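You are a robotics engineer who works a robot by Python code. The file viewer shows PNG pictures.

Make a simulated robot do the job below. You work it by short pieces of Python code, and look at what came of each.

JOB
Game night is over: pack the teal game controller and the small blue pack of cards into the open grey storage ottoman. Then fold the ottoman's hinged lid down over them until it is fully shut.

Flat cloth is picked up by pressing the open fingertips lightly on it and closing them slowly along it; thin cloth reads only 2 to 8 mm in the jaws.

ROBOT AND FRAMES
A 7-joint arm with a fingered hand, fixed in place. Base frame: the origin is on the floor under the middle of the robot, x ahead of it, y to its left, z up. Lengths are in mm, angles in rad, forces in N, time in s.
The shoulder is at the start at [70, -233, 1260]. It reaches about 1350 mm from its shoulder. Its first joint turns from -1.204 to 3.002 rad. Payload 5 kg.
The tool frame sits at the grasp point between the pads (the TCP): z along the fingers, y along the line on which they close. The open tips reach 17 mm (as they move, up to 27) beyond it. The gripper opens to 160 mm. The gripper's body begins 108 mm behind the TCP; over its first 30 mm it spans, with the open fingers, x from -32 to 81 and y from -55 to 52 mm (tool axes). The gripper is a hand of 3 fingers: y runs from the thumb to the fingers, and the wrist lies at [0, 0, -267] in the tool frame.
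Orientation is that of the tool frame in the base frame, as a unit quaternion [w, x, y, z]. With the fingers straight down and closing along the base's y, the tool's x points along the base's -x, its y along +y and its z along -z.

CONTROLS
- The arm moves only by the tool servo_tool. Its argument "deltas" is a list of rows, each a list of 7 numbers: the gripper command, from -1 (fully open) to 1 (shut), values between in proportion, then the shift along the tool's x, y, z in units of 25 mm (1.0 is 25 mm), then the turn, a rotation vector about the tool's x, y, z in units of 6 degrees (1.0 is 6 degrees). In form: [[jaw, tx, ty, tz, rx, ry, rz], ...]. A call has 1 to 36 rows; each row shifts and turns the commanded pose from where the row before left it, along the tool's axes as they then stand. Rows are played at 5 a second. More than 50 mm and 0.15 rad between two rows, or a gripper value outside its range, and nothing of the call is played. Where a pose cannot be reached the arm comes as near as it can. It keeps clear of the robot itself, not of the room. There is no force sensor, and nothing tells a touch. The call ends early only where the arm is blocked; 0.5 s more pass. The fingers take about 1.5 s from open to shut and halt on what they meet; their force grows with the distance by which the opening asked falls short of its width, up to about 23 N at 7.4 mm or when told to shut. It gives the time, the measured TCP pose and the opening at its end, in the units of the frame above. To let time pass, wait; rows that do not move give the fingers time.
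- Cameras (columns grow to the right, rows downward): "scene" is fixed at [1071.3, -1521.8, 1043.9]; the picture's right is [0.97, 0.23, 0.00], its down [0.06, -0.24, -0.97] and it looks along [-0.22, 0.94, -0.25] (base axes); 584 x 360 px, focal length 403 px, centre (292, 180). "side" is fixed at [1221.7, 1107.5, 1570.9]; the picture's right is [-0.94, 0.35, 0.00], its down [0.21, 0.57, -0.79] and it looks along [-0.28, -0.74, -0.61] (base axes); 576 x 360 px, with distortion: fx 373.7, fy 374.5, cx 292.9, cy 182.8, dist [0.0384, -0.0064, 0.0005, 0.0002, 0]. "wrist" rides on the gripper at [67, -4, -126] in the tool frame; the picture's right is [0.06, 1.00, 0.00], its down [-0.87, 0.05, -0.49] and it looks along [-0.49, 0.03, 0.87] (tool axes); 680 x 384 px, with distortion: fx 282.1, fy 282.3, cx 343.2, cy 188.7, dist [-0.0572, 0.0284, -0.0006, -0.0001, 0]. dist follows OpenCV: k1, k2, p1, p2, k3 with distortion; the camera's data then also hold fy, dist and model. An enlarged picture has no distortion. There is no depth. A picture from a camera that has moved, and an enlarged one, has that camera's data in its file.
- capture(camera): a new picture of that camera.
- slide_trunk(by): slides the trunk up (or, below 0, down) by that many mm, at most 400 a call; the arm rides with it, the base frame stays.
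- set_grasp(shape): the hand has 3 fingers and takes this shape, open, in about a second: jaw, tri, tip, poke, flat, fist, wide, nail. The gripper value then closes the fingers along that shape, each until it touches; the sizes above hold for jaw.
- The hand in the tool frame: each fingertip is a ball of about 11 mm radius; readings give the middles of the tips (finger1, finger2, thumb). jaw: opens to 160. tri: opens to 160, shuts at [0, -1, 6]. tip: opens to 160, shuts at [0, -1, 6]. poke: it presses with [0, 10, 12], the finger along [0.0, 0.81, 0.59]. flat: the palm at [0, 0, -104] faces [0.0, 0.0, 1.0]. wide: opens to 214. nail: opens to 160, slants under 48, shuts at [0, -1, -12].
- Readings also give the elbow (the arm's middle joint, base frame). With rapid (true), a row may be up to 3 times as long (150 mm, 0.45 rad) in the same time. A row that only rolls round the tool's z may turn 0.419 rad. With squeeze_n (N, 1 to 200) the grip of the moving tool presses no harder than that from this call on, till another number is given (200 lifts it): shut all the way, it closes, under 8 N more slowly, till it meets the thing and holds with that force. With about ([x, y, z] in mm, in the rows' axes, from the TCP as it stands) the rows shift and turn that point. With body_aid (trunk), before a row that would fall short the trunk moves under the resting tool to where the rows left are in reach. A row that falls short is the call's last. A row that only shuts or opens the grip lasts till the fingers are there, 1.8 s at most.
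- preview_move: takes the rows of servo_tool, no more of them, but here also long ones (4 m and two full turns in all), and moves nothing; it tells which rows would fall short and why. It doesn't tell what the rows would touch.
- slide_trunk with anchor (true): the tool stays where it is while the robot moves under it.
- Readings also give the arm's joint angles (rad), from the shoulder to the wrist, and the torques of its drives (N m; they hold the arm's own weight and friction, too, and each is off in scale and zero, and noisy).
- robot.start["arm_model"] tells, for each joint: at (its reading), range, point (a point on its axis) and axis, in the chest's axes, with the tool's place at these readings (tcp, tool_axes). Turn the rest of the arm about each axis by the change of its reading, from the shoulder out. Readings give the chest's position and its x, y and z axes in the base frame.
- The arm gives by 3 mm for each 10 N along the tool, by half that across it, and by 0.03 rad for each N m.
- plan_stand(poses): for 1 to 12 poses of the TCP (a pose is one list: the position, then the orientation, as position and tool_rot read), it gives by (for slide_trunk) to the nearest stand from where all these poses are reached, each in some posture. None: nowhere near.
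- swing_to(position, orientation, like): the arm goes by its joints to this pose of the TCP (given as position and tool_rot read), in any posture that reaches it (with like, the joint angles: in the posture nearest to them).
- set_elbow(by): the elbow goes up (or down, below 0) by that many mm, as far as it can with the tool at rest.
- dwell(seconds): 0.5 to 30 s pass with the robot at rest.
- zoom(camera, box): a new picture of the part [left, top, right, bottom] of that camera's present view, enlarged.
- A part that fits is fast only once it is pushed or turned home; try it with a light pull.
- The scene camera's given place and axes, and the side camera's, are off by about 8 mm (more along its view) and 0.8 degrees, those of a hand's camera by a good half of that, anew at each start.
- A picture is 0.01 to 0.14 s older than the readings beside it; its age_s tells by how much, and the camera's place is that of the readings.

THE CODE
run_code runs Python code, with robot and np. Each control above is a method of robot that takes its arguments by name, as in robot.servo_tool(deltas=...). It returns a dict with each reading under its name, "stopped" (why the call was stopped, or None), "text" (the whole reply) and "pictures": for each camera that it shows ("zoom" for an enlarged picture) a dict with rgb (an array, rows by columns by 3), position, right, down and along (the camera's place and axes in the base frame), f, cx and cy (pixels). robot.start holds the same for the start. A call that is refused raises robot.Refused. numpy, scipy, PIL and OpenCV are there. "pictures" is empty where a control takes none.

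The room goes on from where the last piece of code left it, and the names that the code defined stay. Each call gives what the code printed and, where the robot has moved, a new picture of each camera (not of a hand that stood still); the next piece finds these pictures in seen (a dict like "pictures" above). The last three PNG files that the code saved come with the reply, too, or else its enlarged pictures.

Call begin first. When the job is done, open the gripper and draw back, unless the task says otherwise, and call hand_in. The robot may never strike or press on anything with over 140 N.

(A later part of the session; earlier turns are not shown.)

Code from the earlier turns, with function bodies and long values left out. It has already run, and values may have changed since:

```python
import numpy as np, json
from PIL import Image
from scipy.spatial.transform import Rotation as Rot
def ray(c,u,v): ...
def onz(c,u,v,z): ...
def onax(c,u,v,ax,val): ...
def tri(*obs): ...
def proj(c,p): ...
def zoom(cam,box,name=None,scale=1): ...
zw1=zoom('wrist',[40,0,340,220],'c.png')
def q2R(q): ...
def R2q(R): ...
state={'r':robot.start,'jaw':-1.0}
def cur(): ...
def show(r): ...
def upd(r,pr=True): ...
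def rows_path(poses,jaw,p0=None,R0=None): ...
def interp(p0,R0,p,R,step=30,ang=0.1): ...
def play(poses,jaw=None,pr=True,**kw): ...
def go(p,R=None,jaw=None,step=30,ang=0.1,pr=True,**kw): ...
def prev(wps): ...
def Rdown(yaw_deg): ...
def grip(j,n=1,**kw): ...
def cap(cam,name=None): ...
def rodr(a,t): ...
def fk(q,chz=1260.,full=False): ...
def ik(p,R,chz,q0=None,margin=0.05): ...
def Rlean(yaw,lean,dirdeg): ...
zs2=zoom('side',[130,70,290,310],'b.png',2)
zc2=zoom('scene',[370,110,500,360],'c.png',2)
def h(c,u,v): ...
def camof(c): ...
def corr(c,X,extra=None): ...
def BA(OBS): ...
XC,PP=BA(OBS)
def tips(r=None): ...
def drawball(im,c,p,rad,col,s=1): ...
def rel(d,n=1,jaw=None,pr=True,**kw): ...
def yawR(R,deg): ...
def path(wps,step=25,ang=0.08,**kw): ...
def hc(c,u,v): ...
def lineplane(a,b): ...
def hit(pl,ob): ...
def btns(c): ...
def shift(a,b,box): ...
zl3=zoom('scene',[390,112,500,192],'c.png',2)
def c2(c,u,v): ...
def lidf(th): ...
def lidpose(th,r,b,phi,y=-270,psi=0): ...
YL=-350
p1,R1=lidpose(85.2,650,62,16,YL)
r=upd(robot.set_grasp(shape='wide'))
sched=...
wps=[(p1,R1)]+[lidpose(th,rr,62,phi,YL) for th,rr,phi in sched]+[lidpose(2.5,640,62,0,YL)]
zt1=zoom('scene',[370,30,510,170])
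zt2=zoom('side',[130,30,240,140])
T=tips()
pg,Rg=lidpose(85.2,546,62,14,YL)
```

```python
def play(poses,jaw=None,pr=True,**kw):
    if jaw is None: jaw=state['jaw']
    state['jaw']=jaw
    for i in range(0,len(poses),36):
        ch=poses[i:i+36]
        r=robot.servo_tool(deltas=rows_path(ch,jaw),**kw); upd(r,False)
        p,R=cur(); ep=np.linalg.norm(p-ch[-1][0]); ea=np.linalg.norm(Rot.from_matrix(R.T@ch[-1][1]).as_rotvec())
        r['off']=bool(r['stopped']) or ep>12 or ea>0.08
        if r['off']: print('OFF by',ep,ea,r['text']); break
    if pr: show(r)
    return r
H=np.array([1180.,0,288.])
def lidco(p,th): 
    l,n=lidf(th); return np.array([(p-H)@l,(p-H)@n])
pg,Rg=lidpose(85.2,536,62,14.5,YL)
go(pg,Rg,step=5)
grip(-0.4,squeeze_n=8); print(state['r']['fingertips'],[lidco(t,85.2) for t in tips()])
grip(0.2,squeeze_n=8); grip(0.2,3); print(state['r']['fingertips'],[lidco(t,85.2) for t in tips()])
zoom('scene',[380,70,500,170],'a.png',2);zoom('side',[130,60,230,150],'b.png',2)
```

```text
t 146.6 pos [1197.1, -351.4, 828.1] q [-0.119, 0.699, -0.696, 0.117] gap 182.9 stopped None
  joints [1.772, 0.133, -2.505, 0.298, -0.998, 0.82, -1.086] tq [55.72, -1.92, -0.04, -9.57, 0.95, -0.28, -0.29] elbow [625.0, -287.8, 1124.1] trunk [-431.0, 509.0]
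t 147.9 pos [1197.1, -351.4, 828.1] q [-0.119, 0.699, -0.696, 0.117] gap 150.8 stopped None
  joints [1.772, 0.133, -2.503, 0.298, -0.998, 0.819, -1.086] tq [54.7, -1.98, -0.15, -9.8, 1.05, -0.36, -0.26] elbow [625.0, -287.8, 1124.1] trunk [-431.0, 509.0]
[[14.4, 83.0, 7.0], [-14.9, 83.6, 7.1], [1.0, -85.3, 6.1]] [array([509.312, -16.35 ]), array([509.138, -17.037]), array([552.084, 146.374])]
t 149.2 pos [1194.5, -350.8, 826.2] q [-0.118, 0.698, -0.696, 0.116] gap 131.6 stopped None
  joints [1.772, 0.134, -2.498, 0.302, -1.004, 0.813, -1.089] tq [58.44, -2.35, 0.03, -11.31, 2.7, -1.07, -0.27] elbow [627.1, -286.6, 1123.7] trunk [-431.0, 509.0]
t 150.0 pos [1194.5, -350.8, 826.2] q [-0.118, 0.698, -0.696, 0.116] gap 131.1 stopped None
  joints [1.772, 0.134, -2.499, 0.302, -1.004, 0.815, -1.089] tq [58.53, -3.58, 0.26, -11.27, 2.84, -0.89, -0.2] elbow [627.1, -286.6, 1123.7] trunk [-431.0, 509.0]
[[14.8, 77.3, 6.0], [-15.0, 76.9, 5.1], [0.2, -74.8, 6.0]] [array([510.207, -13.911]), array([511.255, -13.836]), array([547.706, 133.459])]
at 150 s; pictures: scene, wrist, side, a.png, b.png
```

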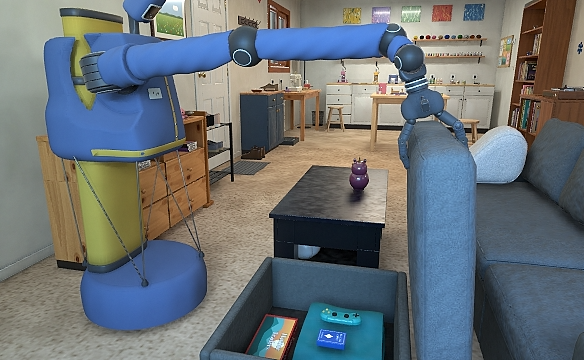

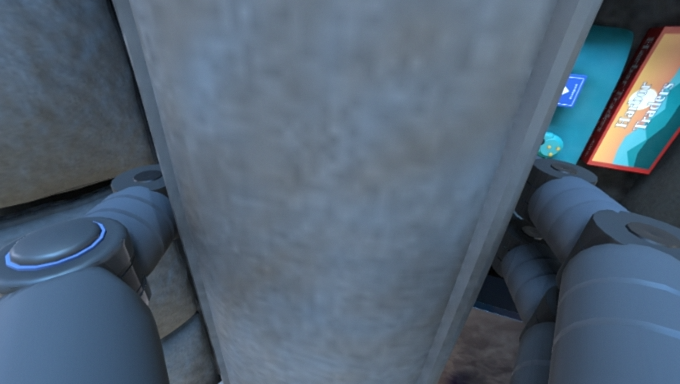

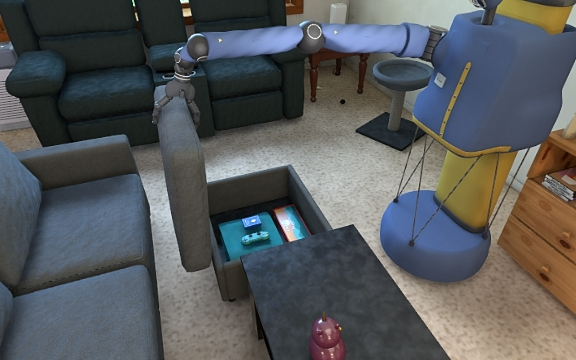

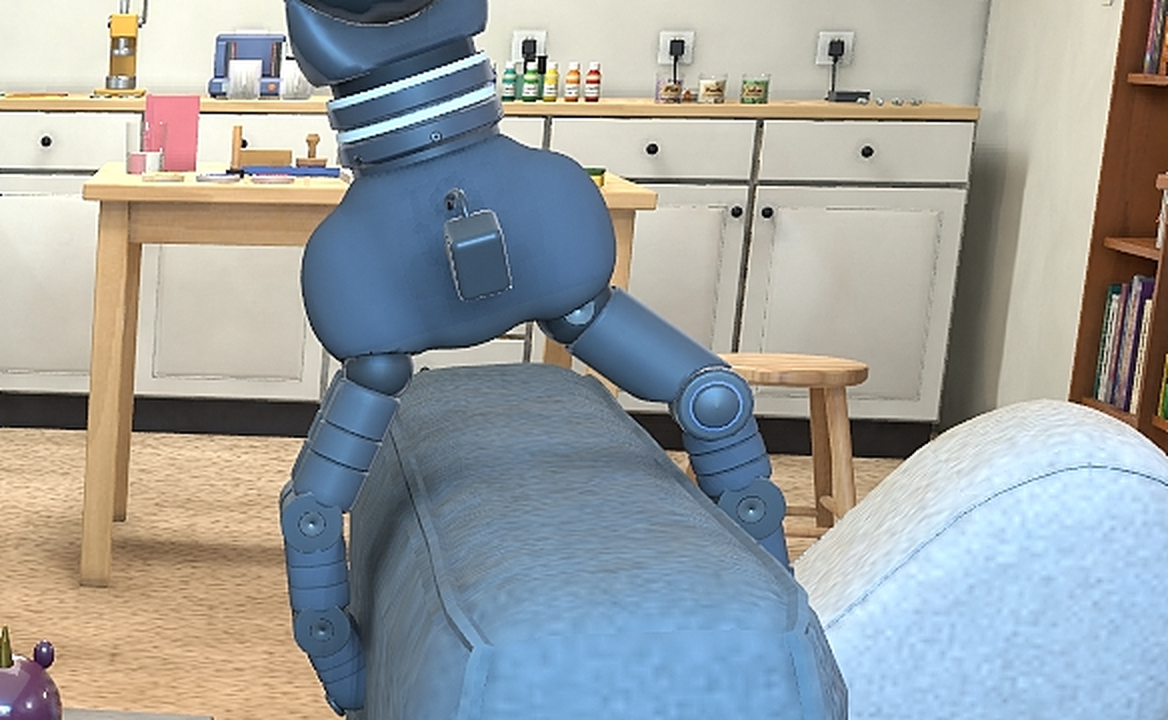

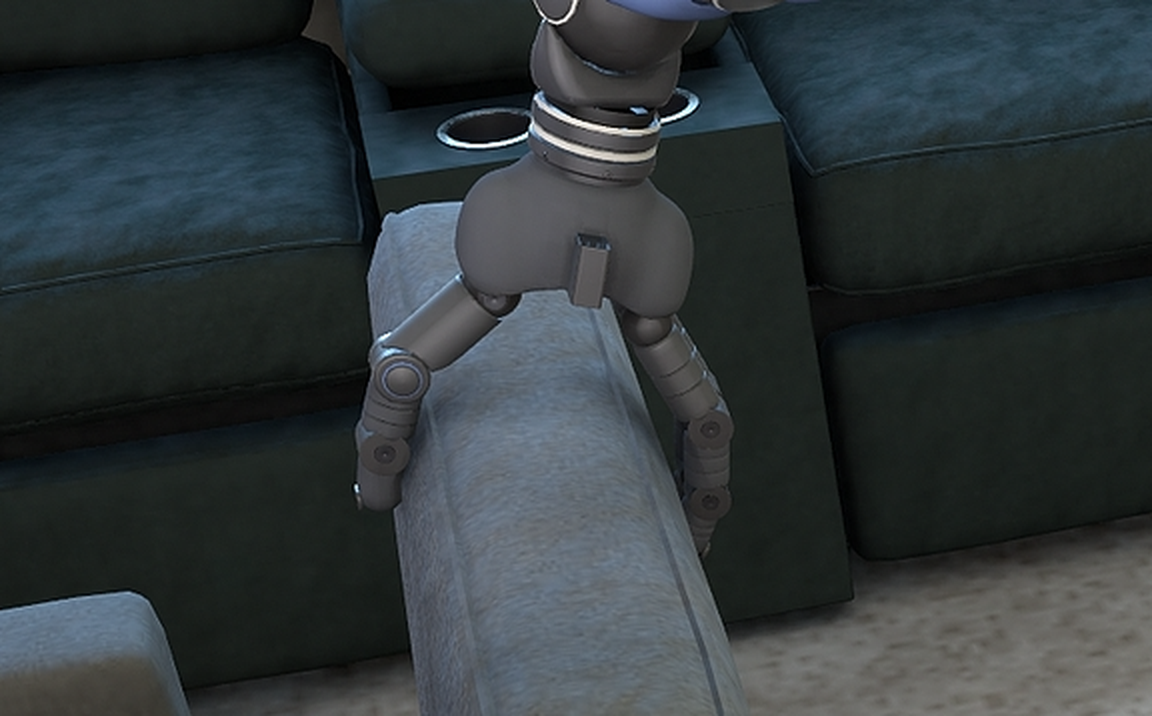

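```python
def gapj(g): return 1-g/107.
grip(gapj(132),squeeze_n=200)
def arc(th0,th1,r0,r1,ph0,ph1,b0=60,b1=60,dth=1.0,y0=None,y1=None,**kw):
    y0=YL if y0 is None else y0; y1=y0 if y1 is None else y1
    n=max(1,int(np.ceil(max(abs(th1-th0)/dth,abs(ph1-ph0)/2.5,abs(r1-r0)/5))))
    ps=[lidpose(th0+(th1-th0)*s,r0+(r1-r0)*s,b0+(b1-b0)*s,ph0+(ph1-ph0)*s,y0+(y1-y0)*s) for s in np.linspace(0,1,n+1)[1:]]
    r=play(ps,**kw); print('  tips',r['fingertips'],[lidco(t,th1) for t in tips()]); return r
arc(85.2,80,536,538,14.5,12)
arc(80,75,538,540,12,8)
zoom('scene',[340,70,490,190],'a.png',2);zoom('side',[150,50,280,160],'b.png',2)
```

```text
t 150.7 pos [1196.9, -350.1, 827.5] q [-0.119, 0.699, -0.696, 0.117] gap 133.1 stopped None
  joints [1.772, 0.133, -2.503, 0.298, -1.0, 0.817, -1.086] tq [56.66, -1.87, 0.5, -9.83, 1.61, -0.35, -0.29] elbow [624.7, -283.0, 1121.6] trunk [-431.0, 509.0]
t 152.3 pos [1145.9, -350.0, 829.5] q [0.135, -0.693, 0.694, -0.141] gap 131.9 stopped None
  joints [1.862, 0.415, -2.042, 0.826, -1.122, 0.253, -1.077] tq [48.86, -6.07, 7.03, -2.33, 0.72, -0.11, -0.16] elbow [583.0, -430.2, 1173.6] trunk [-431.0, 509.0]
  tips [[14.9, 78.9, 5.8], [-15.1, 76.9, 6.2], [1.2, -75.5, 6.4]] [array([516.57 , -15.346]), array([516.359, -13.259]), array([549.309, 135.541])]
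t 154.5 pos [1098.3, -350.2, 824.5] q [-0.139, 0.694, -0.693, 0.137] gap 131.3 stopped None
  joints [1.892, 0.532, -1.998, 1.065, -1.127, 0.161, -0.991] tq [49.13, -7.03, 9.23, -3.23, 1.42, -0.34, -0.22] elbow [553.2, -491.4, 1185.1] trunk [-431.0, 509.0]
  tips [[14.9, 78.9, 5.8], [-15.0, 78.3, 6.4], [1.2, -75.5, 6.4]] [array([523.261, -17.507]), array([522.831, -16.87 ]), array([542.882, 135.631])]
at 154 s; pictures: scene, wrist, side, a.png, b.png
```

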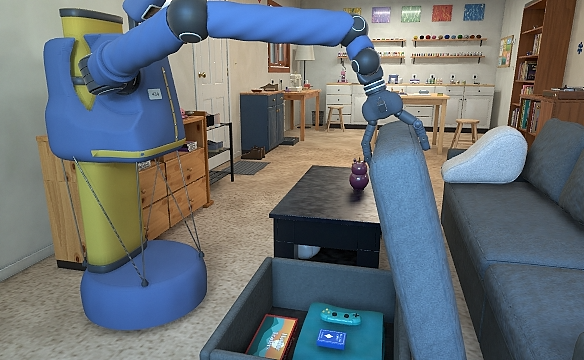

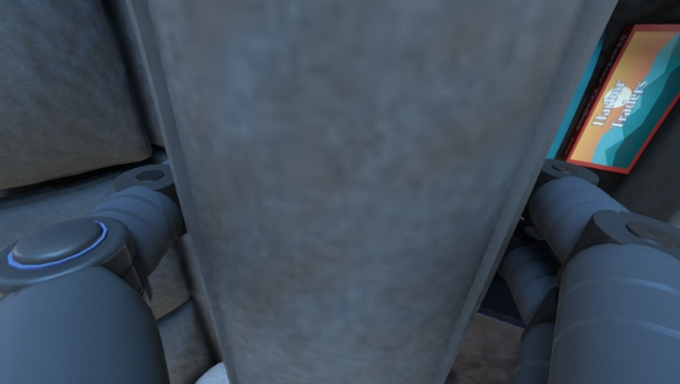

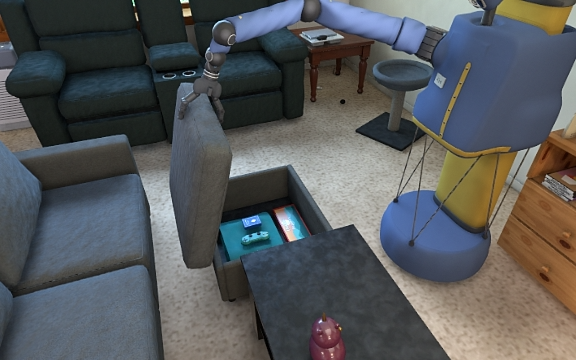

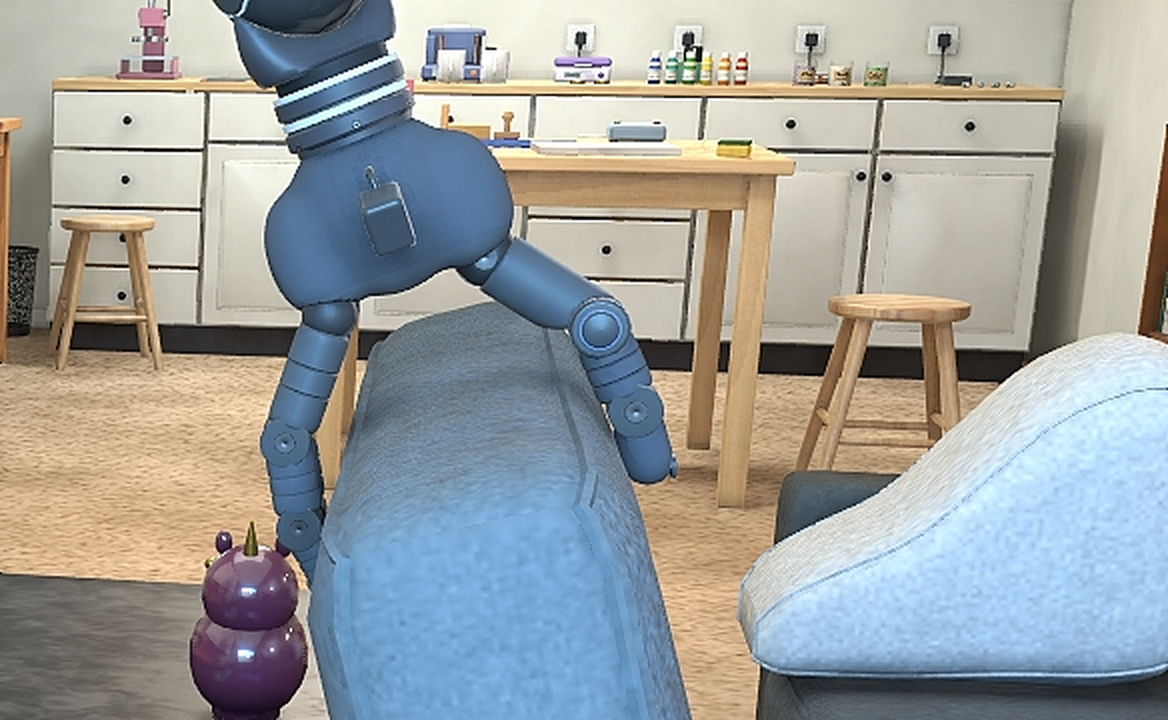

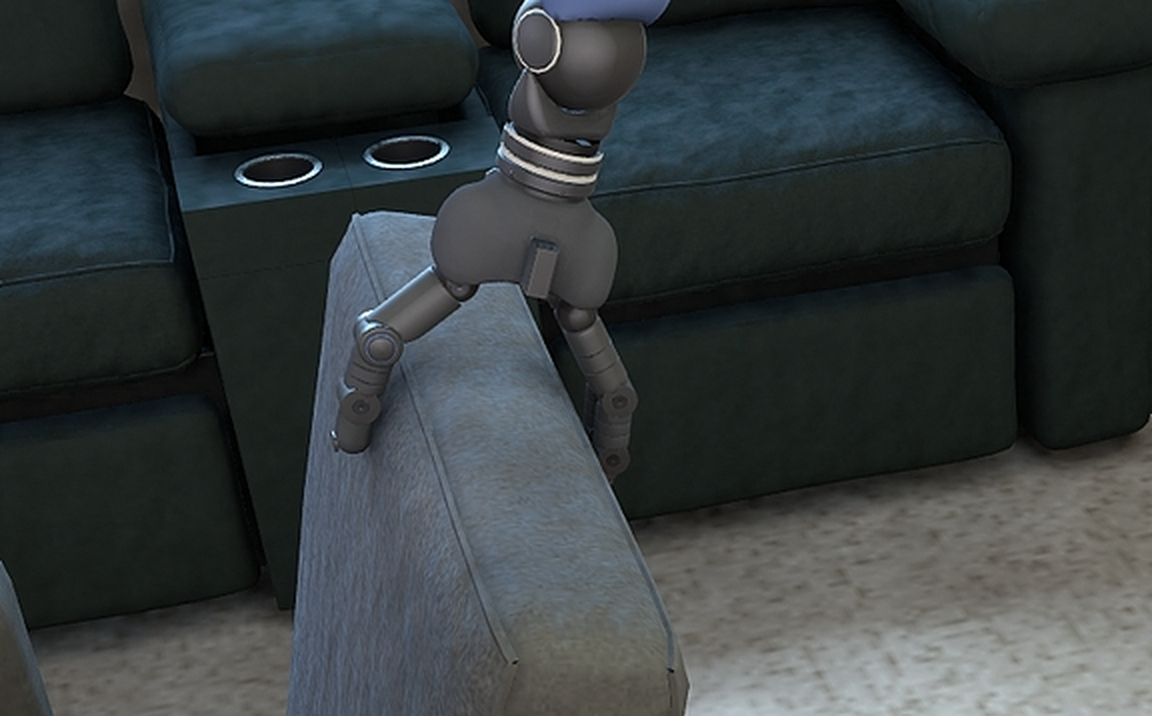

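```python
arc(75,65,540,541,8,2,dth=1.25)
arc(65,55,541,541,2,0,dth=1.25)
za=zoom('scene',[280,100,420,220],'a.png',2)
w0=cap('wrist')
grip(gapj(150)); r=upd(robot.dwell(seconds=1.5)); print([lidco(t,55) for t in tips()])
zb_=zoom('scene',[280,100,420,220],'b.png',2)
```

```text
t 156.5 pos [1004.3, -349.0, 800.8] q [0.169, -0.686, 0.688, -0.166] gap 133.1 stopped None
  joints [1.911, 0.745, -1.953, 1.492, -1.087, -0.068, -0.819] tq [45.12, -10.18, 13.97, -2.21, 2.28, -0.88, -0.28] elbow [485.7, -587.1, 1171.6] trunk [-431.0, 509.0]
  tips [[14.9, 78.9, 5.8], [-15.0, 78.3, 6.4], [-0.7, -76.8, 6.6]] [array([529.851, -21.16 ]), array([529.384, -20.428]), array([535.638, 134.492])]
t 158.7 pos [920.0, -352.3, 766.1] q [0.211, -0.673, 0.677, -0.21] gap 132.5 stopped None
  joints [1.895, 0.911, -1.963, 1.817, -1.004, -0.316, -0.721] tq [40.34, -10.02, 13.57, -2.0, 2.56, -1.65, -0.32] elbow [426.8, -655.6, 1147.2] trunk [-431.0, 509.0]
  tips [[14.9, 78.9, 5.8], [-15.0, 78.3, 6.4], [-0.7, -76.8, 6.6]] [array([535.467, -17.773]), array([534.852, -17.003]), array([533.684, 138.007])]
t 159.8 pos [918.8, -350.7, 766.4] q [-0.21, 0.675, -0.675, 0.21] gap 152.3 stopped None
  joints [1.895, 0.911, -1.962, 1.817, -1.009, -0.311, -0.723] tq [39.32, -12.17, 13.88, -2.8, 2.6, -1.51, -0.21] elbow [426.8, -655.6, 1147.2] trunk [-431.0, 509.0]
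t 161.3 pos [918.9, -350.0, 766.6] q [0.211, -0.674, 0.675, -0.211] gap 148.5 stopped None
  joints [1.895, 0.911, -1.963, 1.817, -1.007, -0.312, -0.723] tq [39.98, -9.96, 13.33, -2.28, 2.55, -1.6, -0.31] elbow [426.8, -655.6, 1147.2] trunk [-431.0, 509.0]
[array([536.498, -24.712]), array([536.184, -24.671]), array([537.017, 147.212])]
at 161 s; pictures: scene, wrist, side, a.png, b.png
```

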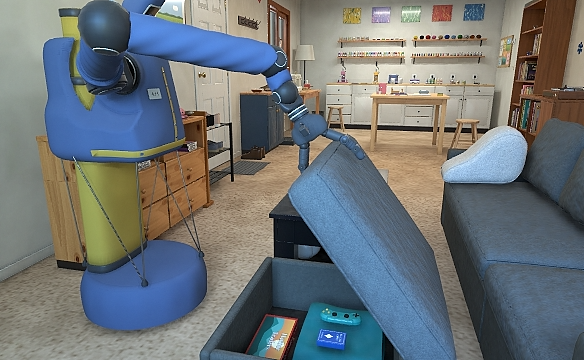

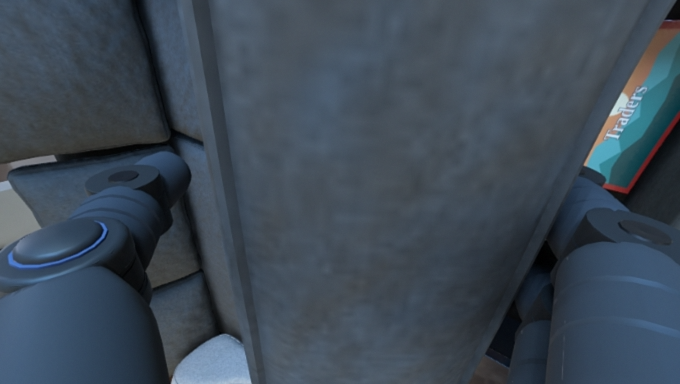

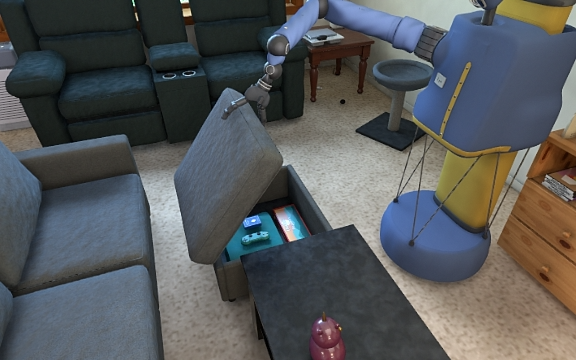

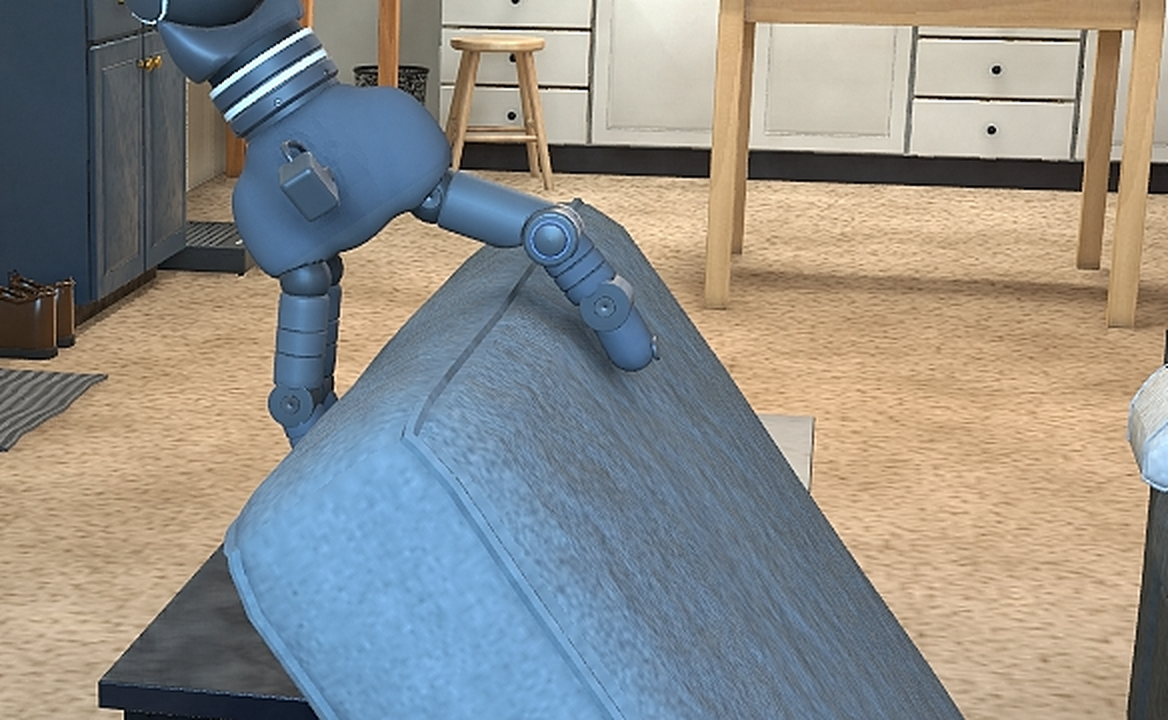

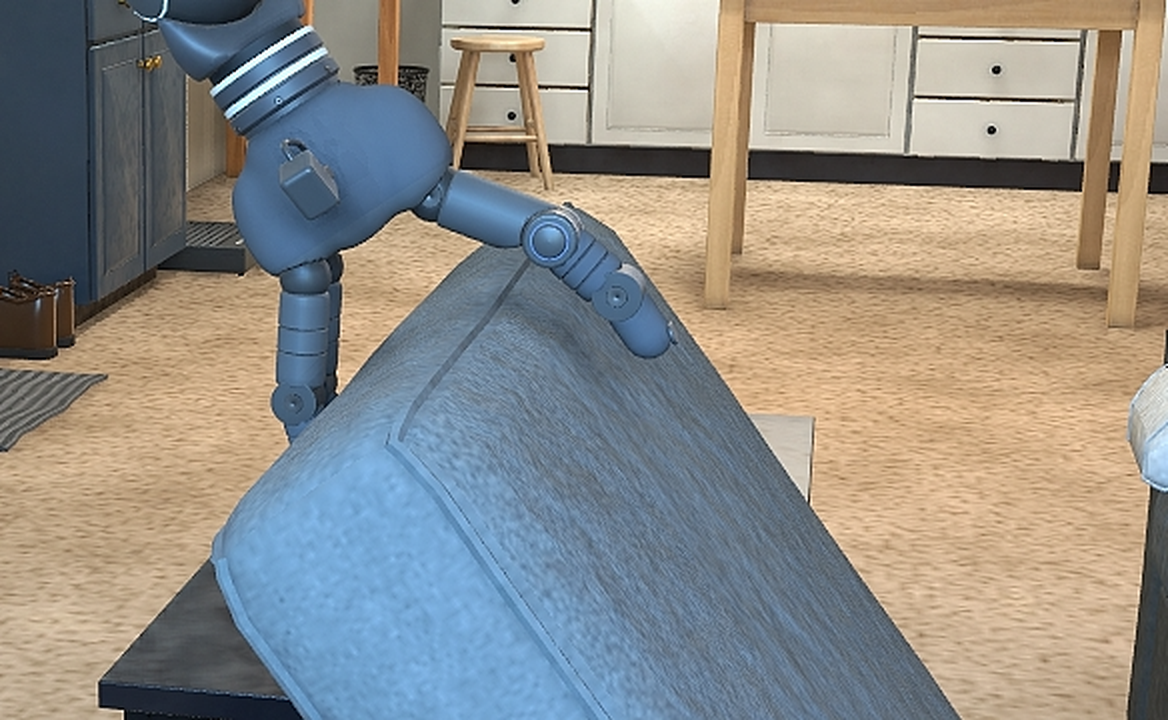

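```python
zq=zoom('scene',[280,160,340,200],'a.png',2)
zq2=zoom('side',[160,80,300,280],'b.png',2)
A0=np.array([onax(*hc(zl3,408,432),1,-624.6),onax(*hc(zl3,802,412),1,-624.6)])
A1=np.array([onax(*hc(zb_,218,560),1,-624.6),onax(*hc(zb_,394,438),1,-624.6)])
print(A0,A1,np.linalg.norm(A0[0]-A0[1]),np.linalg.norm(A1[0]-A1[1]))
for P in np.r_[A0,A1]: print(np.linalg.norm((P+[3.7,0,-2.7]-H)[[0,2]]), np.degrees(np.arctan2(P[2]-2.7-H[2],-(P[0]+3.7-H[0]))))
```

```text
[[1145.113 -624.6    865.954]
 [1230.646 -624.6    874.946]] [[ 846.919 -624.6    771.149]
 [ 915.788 -624.6    824.281]] 86.00431935318056 86.9823353979713
576.0987163095456 86.89679008954234
586.768250503172 95.31430326483321
582.5147765068051 55.56670229386189
593.7808907876145 63.976844171975735
at 161 s; pictures: a.png, b.png
```

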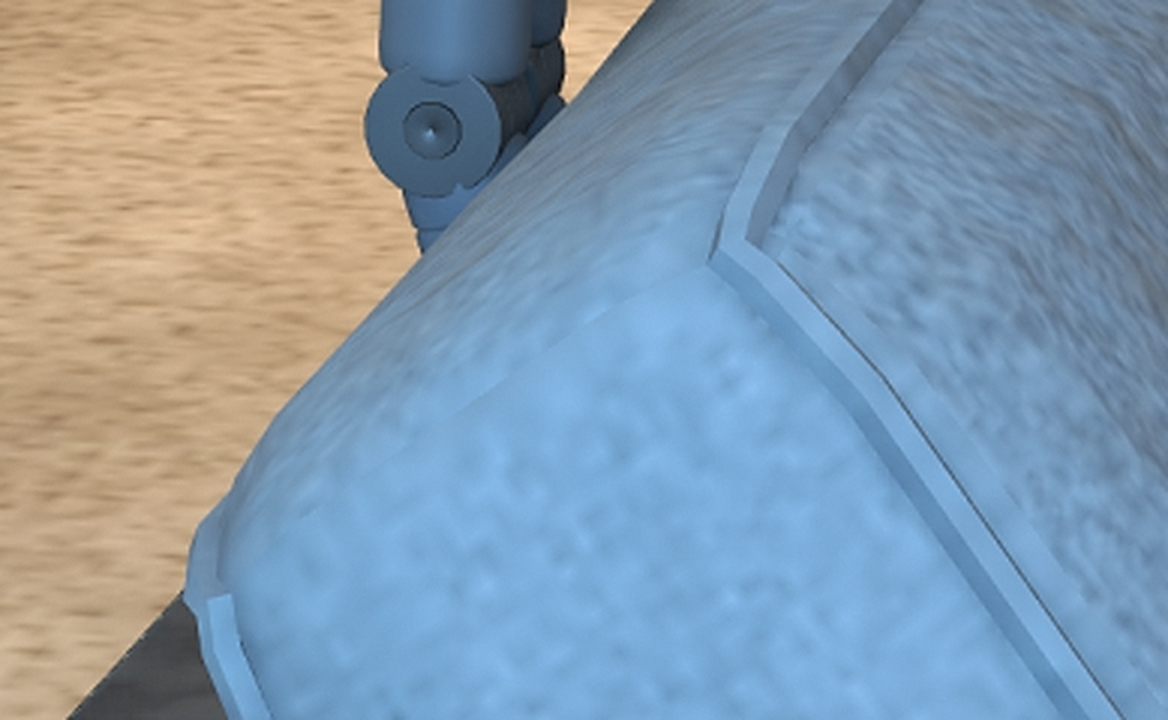

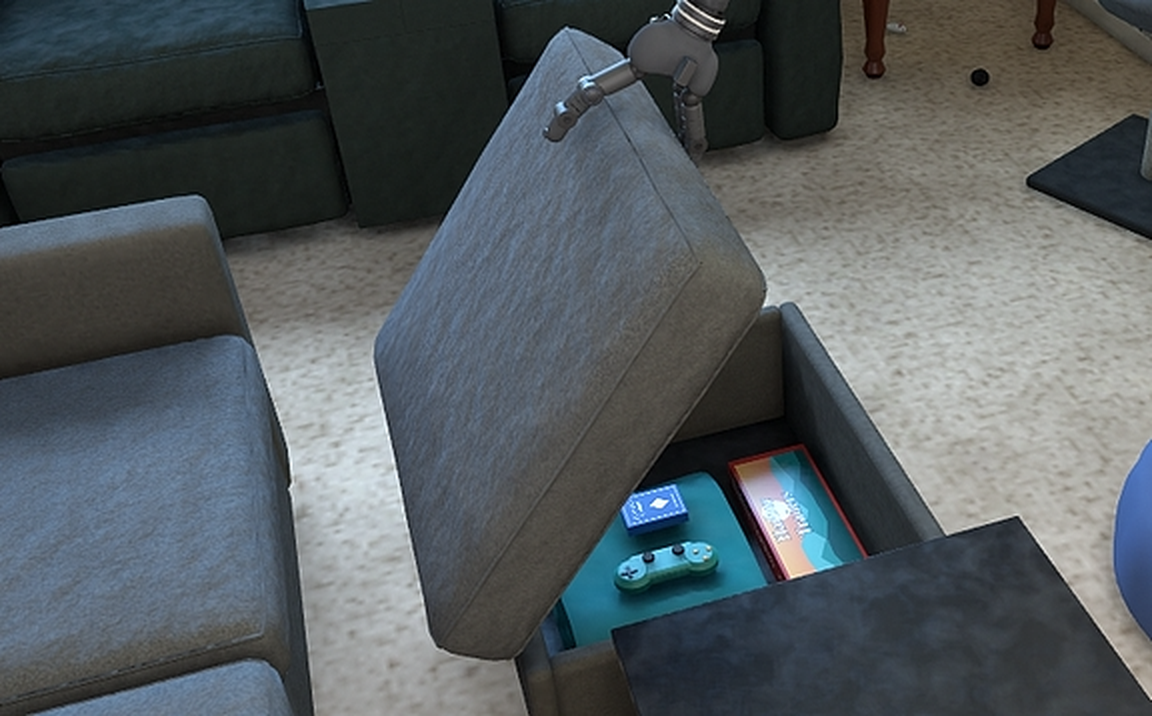

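```python
H=np.array([1167.,0,290.])
print(lidco(cur()[0],53.7))
grip(gapj(140))
sched=[(50,534),(45,534),(40,534),(35,534),(30,534),(25,534),(20,534),(15,534),(10,540),(5,550),(2.3,565),(1,600),(1,660)]
prev([lidpose(th,rr,79,0,YL) for th,rr in sched])
r=arc(54,40,532,534,-1,0,81,79,dth=1.25)
if not r['off']: r=arc(40,25,534,534,0,0,79,79,dth=1.0)
zc_=zoom('scene',[190,150,350,310],'a.png',2)
```

```text
[530.984  82.203]
t 162.6 pos [919.0, -350.0, 766.2] q [-0.21, 0.675, -0.675, 0.21] gap 138.4 stopped None
  joints [1.895, 0.911, -1.963, 1.815, -1.007, -0.311, -0.723] tq [38.99, -10.06, 13.81, -2.04, 2.74, -1.56, -0.26] elbow [426.8, -655.6, 1147.2] trunk [-431.0, 509.0]
every row is in reach
fingertips at the last pose, as now bent (base frame): [[517.0, -369.0, 300.0], [517.0, -339.0, 299.0], [519.0, -353.0, 456.0]]
t 165.5 pos [809.8, -352.4, 692.6] q [0.3, -0.64, 0.64, -0.3] gap 140.5 stopped None
  joints [1.77, 1.127, -2.058, 2.168, -0.642, -0.792, -0.864] tq [34.98, -5.5, 14.96, 0.79, 3.13, -2.12, -0.47] elbow [339.2, -722.4, 1072.6] trunk [-431.0, 509.0]
  tips [[15.4, 81.0, 5.6], [-15.3, 80.9, 6.1], [0.1, -81.8, 5.2]] [array([526.493,  -2.171]), array([525.993,  -2.069]), array([527.545, 160.626])]
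t 169.1 pos [716.4, -349.4, 587.9] q [-0.38, 0.598, -0.592, 0.384] gap 140.4 stopped None
  joints [1.22, 1.189, -2.124, 2.239, 0.792, -0.939, -2.051] tq [29.25, 9.19, 12.8, 12.39, 4.36, 1.92, 0.05] elbow [289.5, -743.2, 935.8] trunk [-431.0, 509.0]
  tips [[15.4, 81.0, 5.6], [-15.3, 80.9, 6.1], [0.1, -81.8, 5.2]] [array([528.116,  -1.24 ]), array([527.609,  -1.45 ]), array([529.655, 161.389])]
at 169 s; pictures: scene, wrist, side, a.png
```

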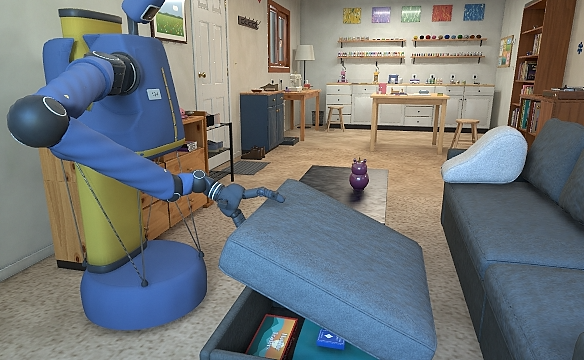

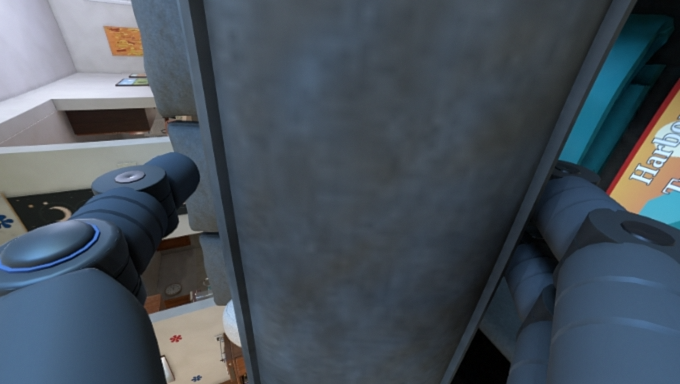

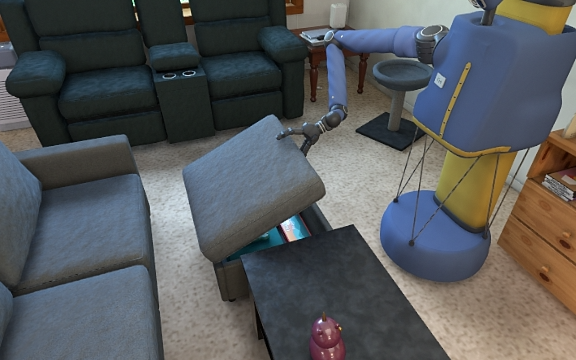

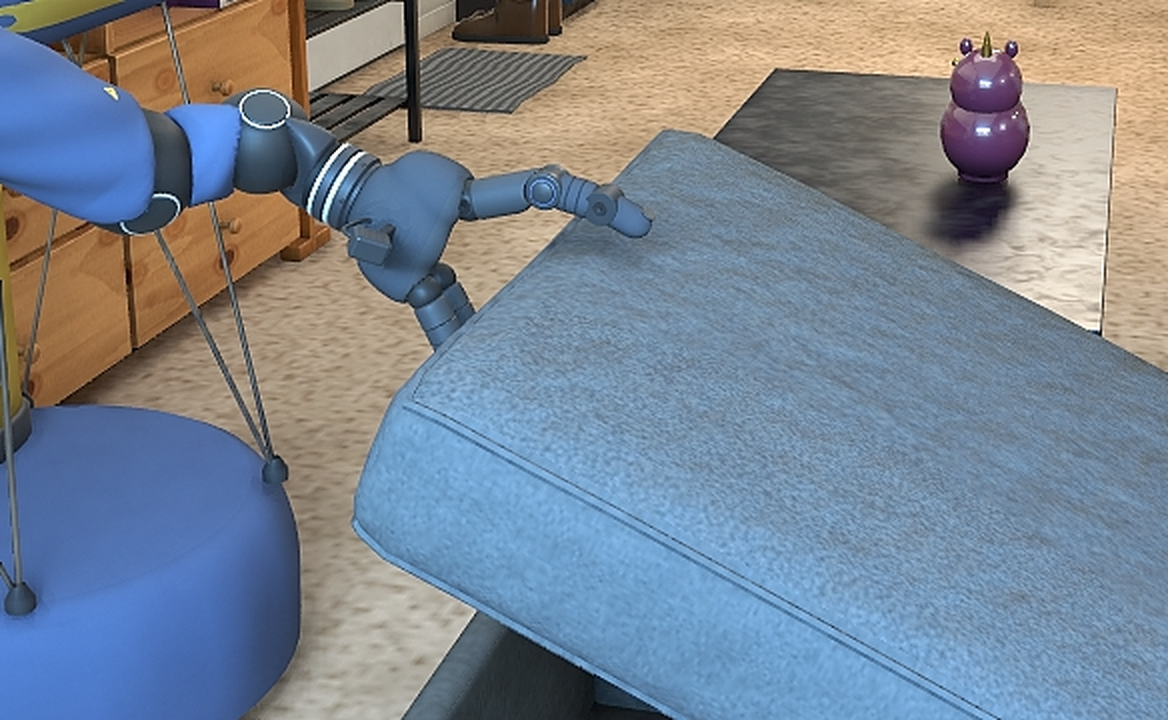

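```python
A2=np.array([onax(*hc(zc_,356,526),1,-624.6),onax(*hc(zc_,408,405),1,-624.6)]); print(A2)
for P in np.r_[A0,A1,A2]: print(np.linalg.norm((P+[3.7,0,-2.7]-H)[[0,2]]), np.degrees(np.arctan2(P[2]-2.7-H[2],-(P[0]+3.7-H[0]))))
r=arc(25,12,534,536,0,0,79,79,dth=0.8)
zd_=zoom('scene',[170,210,290,360],'a.png',2)
ze_=zoom('side',[270,130,370,240],'b.png',2)
wE=cap('wrist'); Image.fromarray(np.clip((wE['rgb']/255.)**0.6*255,0,255).astype(np.uint8)).resize((1360,768),Image.LANCZOS).save('c.png')
```

```text
[[ 660.819 -624.6    559.638]
 [ 695.872 -624.6    638.   ]]
573.5423734276493 88.18285282236054
586.1279646334759 96.59784515319946
573.5945986680586 56.52481336897128
586.3796605782858 65.03262795617958
568.9848017852291 27.97904555450479
581.1375446282079 36.4541065123865
t 173.0 pos [661.9, -350.3, 480.1] q [0.444, -0.548, 0.551, -0.445] gap 139.5 stopped None
  joints [0.637, 1.052, -1.841, 2.032, 1.293, -0.56, -2.417] tq [23.27, 25.67, 8.4, 14.39, 4.33, 2.63, -0.15] elbow [244.7, -701.6, 784.0] trunk [-431.0, 509.0]
  tips [[15.4, 81.0, 5.6], [-15.3, 80.9, 6.1], [0.1, -81.8, 5.2]] [array([528.129,  -0.113]), array([527.513,   0.06 ]), array([528.301, 162.724])]
at 173 s; pictures: scene, wrist, side, a.png, b.png, c.png
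```

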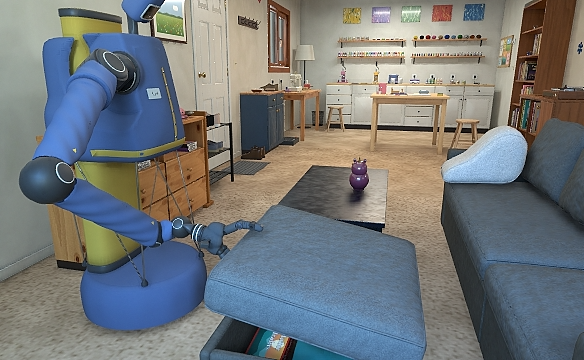

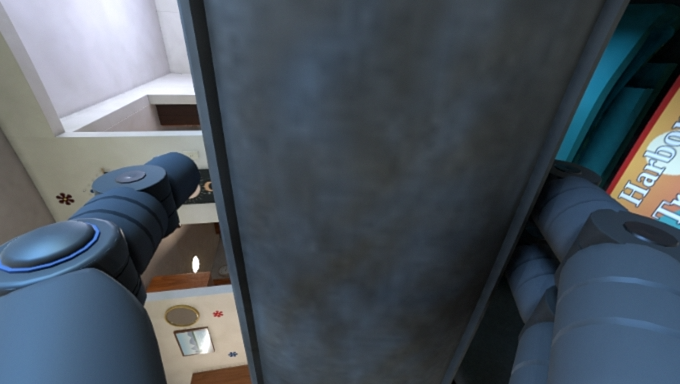

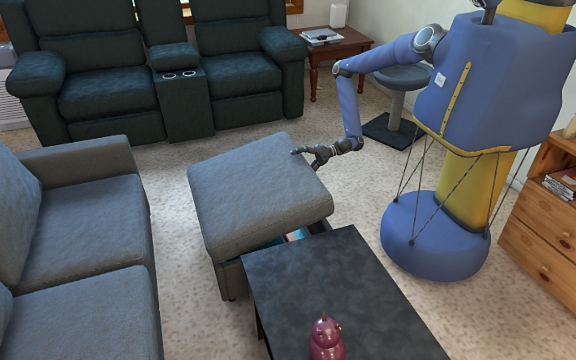

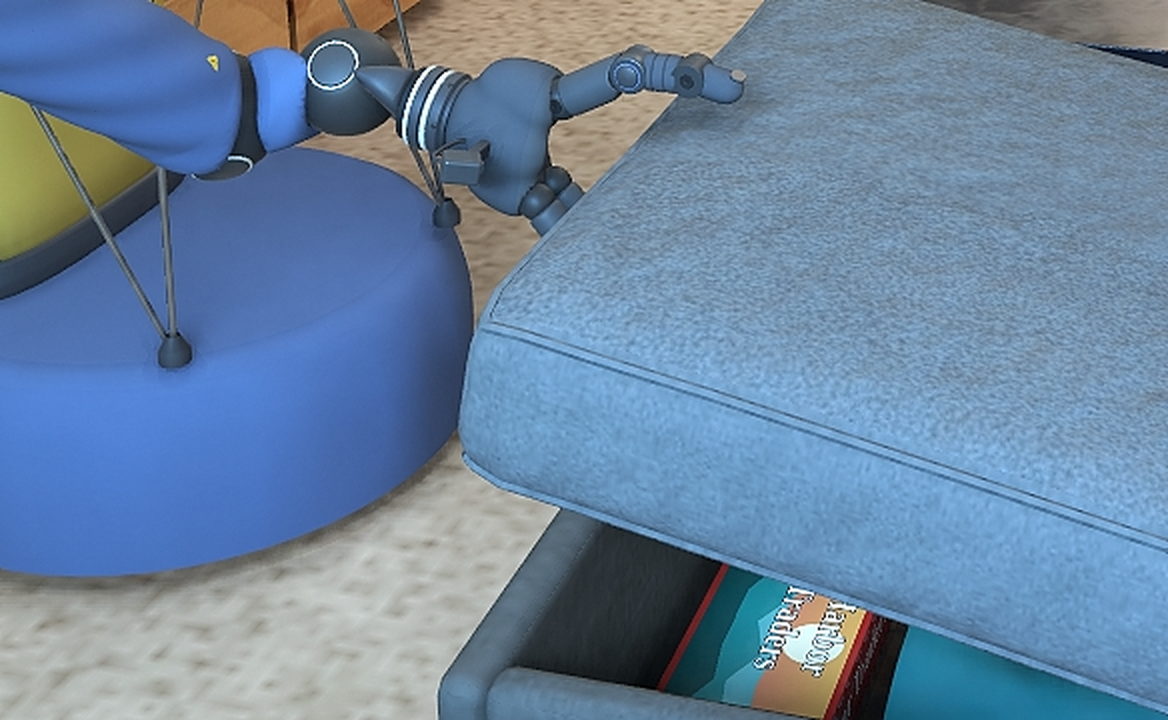

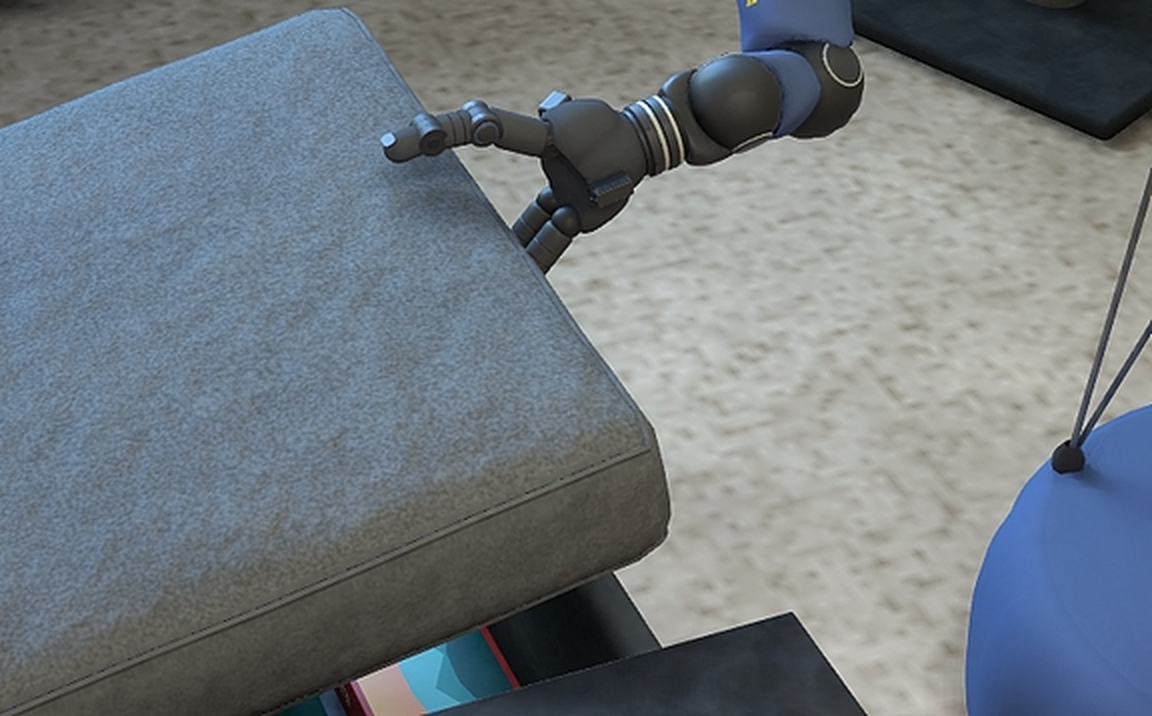

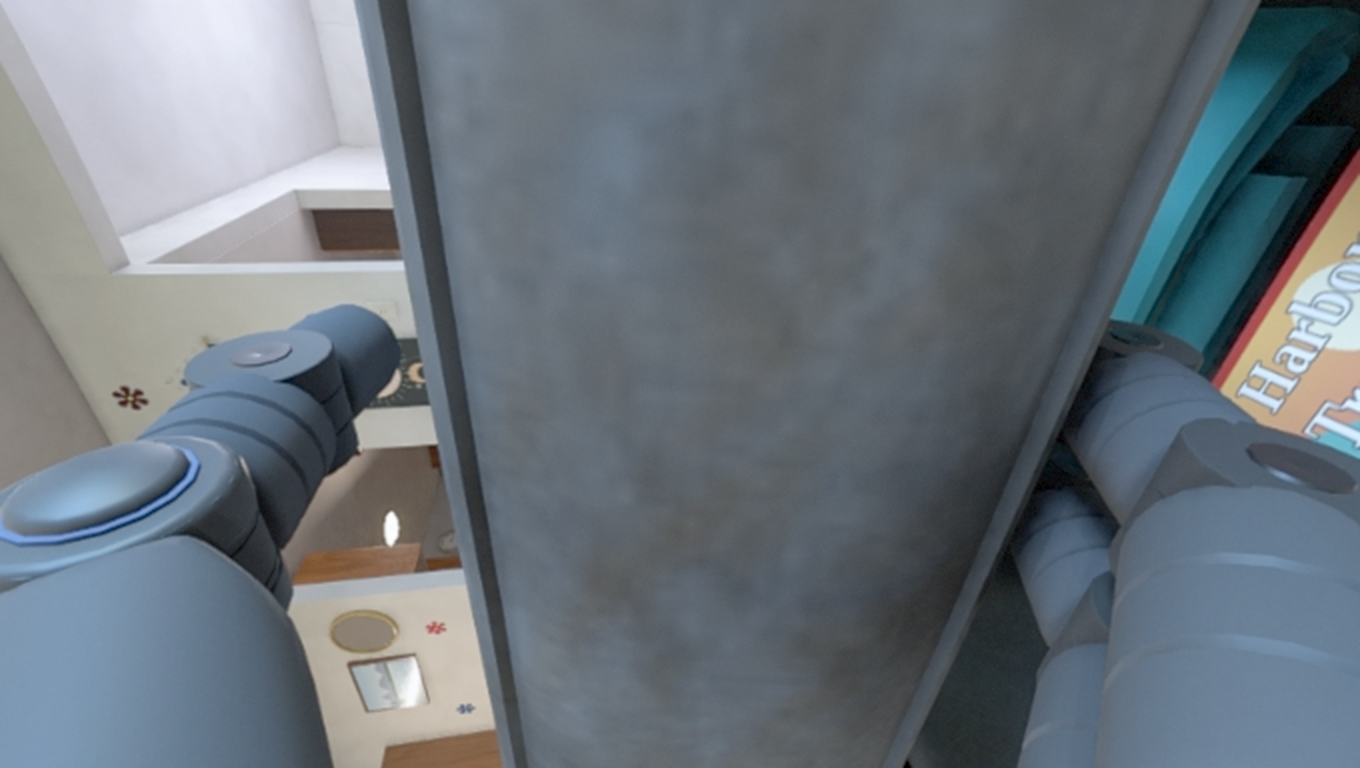

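```python
A3=np.array([onax(*hc(zd_,466,461),1,-624.6),onax(*hc(zd_,487,323),1,-624.6)]); print(A3)
for P in A3: print(np.linalg.norm((P+[3.7,0,-2.7]-H)[[0,2]]), np.degrees(np.arctan2(P[2]-2.7-H[2],-(P[0]+3.7-H[0]))))
print('tri corner',tri(hc(zd_,487,323),hc(ze_,346,10)))
print('rim',[onax(*hc(zd_,*uv),1,y) for uv,y in (((440,700),-632),((490,700),-632),((560,680),-618),((560,700),-632))])
# front wall: outer silhouette from scene and wrist start view, side
pS=lineplane(hc(zc2,68,692),hc(zc2,252,428)); pW=lineplane(c2(zw1,128,12),c2(zw1,520,40)); pD=lineplane(hc(zs2,818,283),hc(zs2,942,476))
def isect(pa,pb,y):
    M=np.array([pa[1],pb[1],[0,1,0]]);return np.linalg.solve(M,[pa[0]@pa[1],pb[0]@pb[1],y])
print('scene/wrist',isect(pS,pW,-350),'side/wrist',isect(pD,pW,-350), pS[1],pW[1],pD[1])
# lid piping in the hand
def piping(c,uvL,uvR):
    c=corr(c,XC); pL=lineplane(*[(c,u,v) for u,v in uvL]); pR=lineplane(*[(c,u,v) for u,v in uvR]); return pL,pR
pL,pR=piping(wE,((195,10),(253,370)),((620,10),(455,370)))
l,n=lidf(12)
for rr in (560,570,580,590):
    out=[]
    for pl in (pL,pR):
        b=((pl[0]-(H+rr*l+[0,-350,0]))@pl[1])/(n@pl[1]); out.append(b)
    print(rr,out,out[0]-out[1])
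```

```text
[[ 614.767 -624.6    438.752]
 [ 632.304 -624.6    526.271]]
567.6439440010911 14.90962657304064
580.0968336164718 23.74343406775153
tri corner (array([ 629.292, -621.485,  525.375]), array([1.728, 1.728]))
rim [array([ 592.966, -632.   ,  284.135]), array([ 624.604, -632.   ,  290.073]), array([ 662.242, -618.   ,  299.863]), array([ 668.076, -632.   ,  298.231])]
scene/wrist [ 587.988 -350.     284.255] side/wrist [ 587.96  -350.     283.087] [ 0.844 -0.    -0.537] [ 1.    -0.003 -0.024] [ 0.899 -0.003 -0.439]
560 [np.float64(126.41291823568281), np.float64(5.132219400959325)] 121.28069883472348
570 [np.float64(121.83464360300869), np.float64(13.52096144653909)] 108.3136821564696
580 [np.float64(117.2563689703345), np.float64(21.90970349211881)] 95.3466654782157
590 [np.float64(112.67809433766037), np.float64(30.2984455376987)] 82.37964879996167
at 173 s; pictures: none, as the robot has not moved
```

```python
def bright(c,name,s=2,g=0.6):
    a=np.clip((c['rgb']/255.)**g*255,0,255).astype(np.uint8); Image.fromarray(a).resize((a.shape[1]*s,a.shape[0]*s),Image.LANCZOS).save(name)
r=arc(12,5,536,552,0,0,79,79,dth=0.6)
print(tips())
zf_=zoom('scene',[160,240,280,360],'a.png',2)
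bright(cap('wrist'),'c.png')
```

```text
t 175.9 pos [623.5, -348.0, 416.5] q [-0.48, 0.519, -0.519, 0.481] gap 139.9 stopped None
  joints [0.234, 0.96, -1.466, 1.866, 1.278, -0.271, -2.452] tq [15.99, 31.04, 6.09, 15.3, 4.84, 2.63, -0.35] elbow [156.4, -670.1, 700.5] trunk [-431.0, 509.0]
  tips [[15.4, 81.0, 5.6], [-15.3, 80.9, 6.1], [0.1, -81.8, 5.2]] [array([546.042,  -2.274]), array([545.511,  -2.198]), array([548.097, 160.499])]
[[ 622.838 -363.484  335.325]
 [ 623.373 -332.784  335.355]
 [ 634.977 -348.027  497.658]]
at 176 s; pictures: scene, wrist, side, a.png, c.png
```

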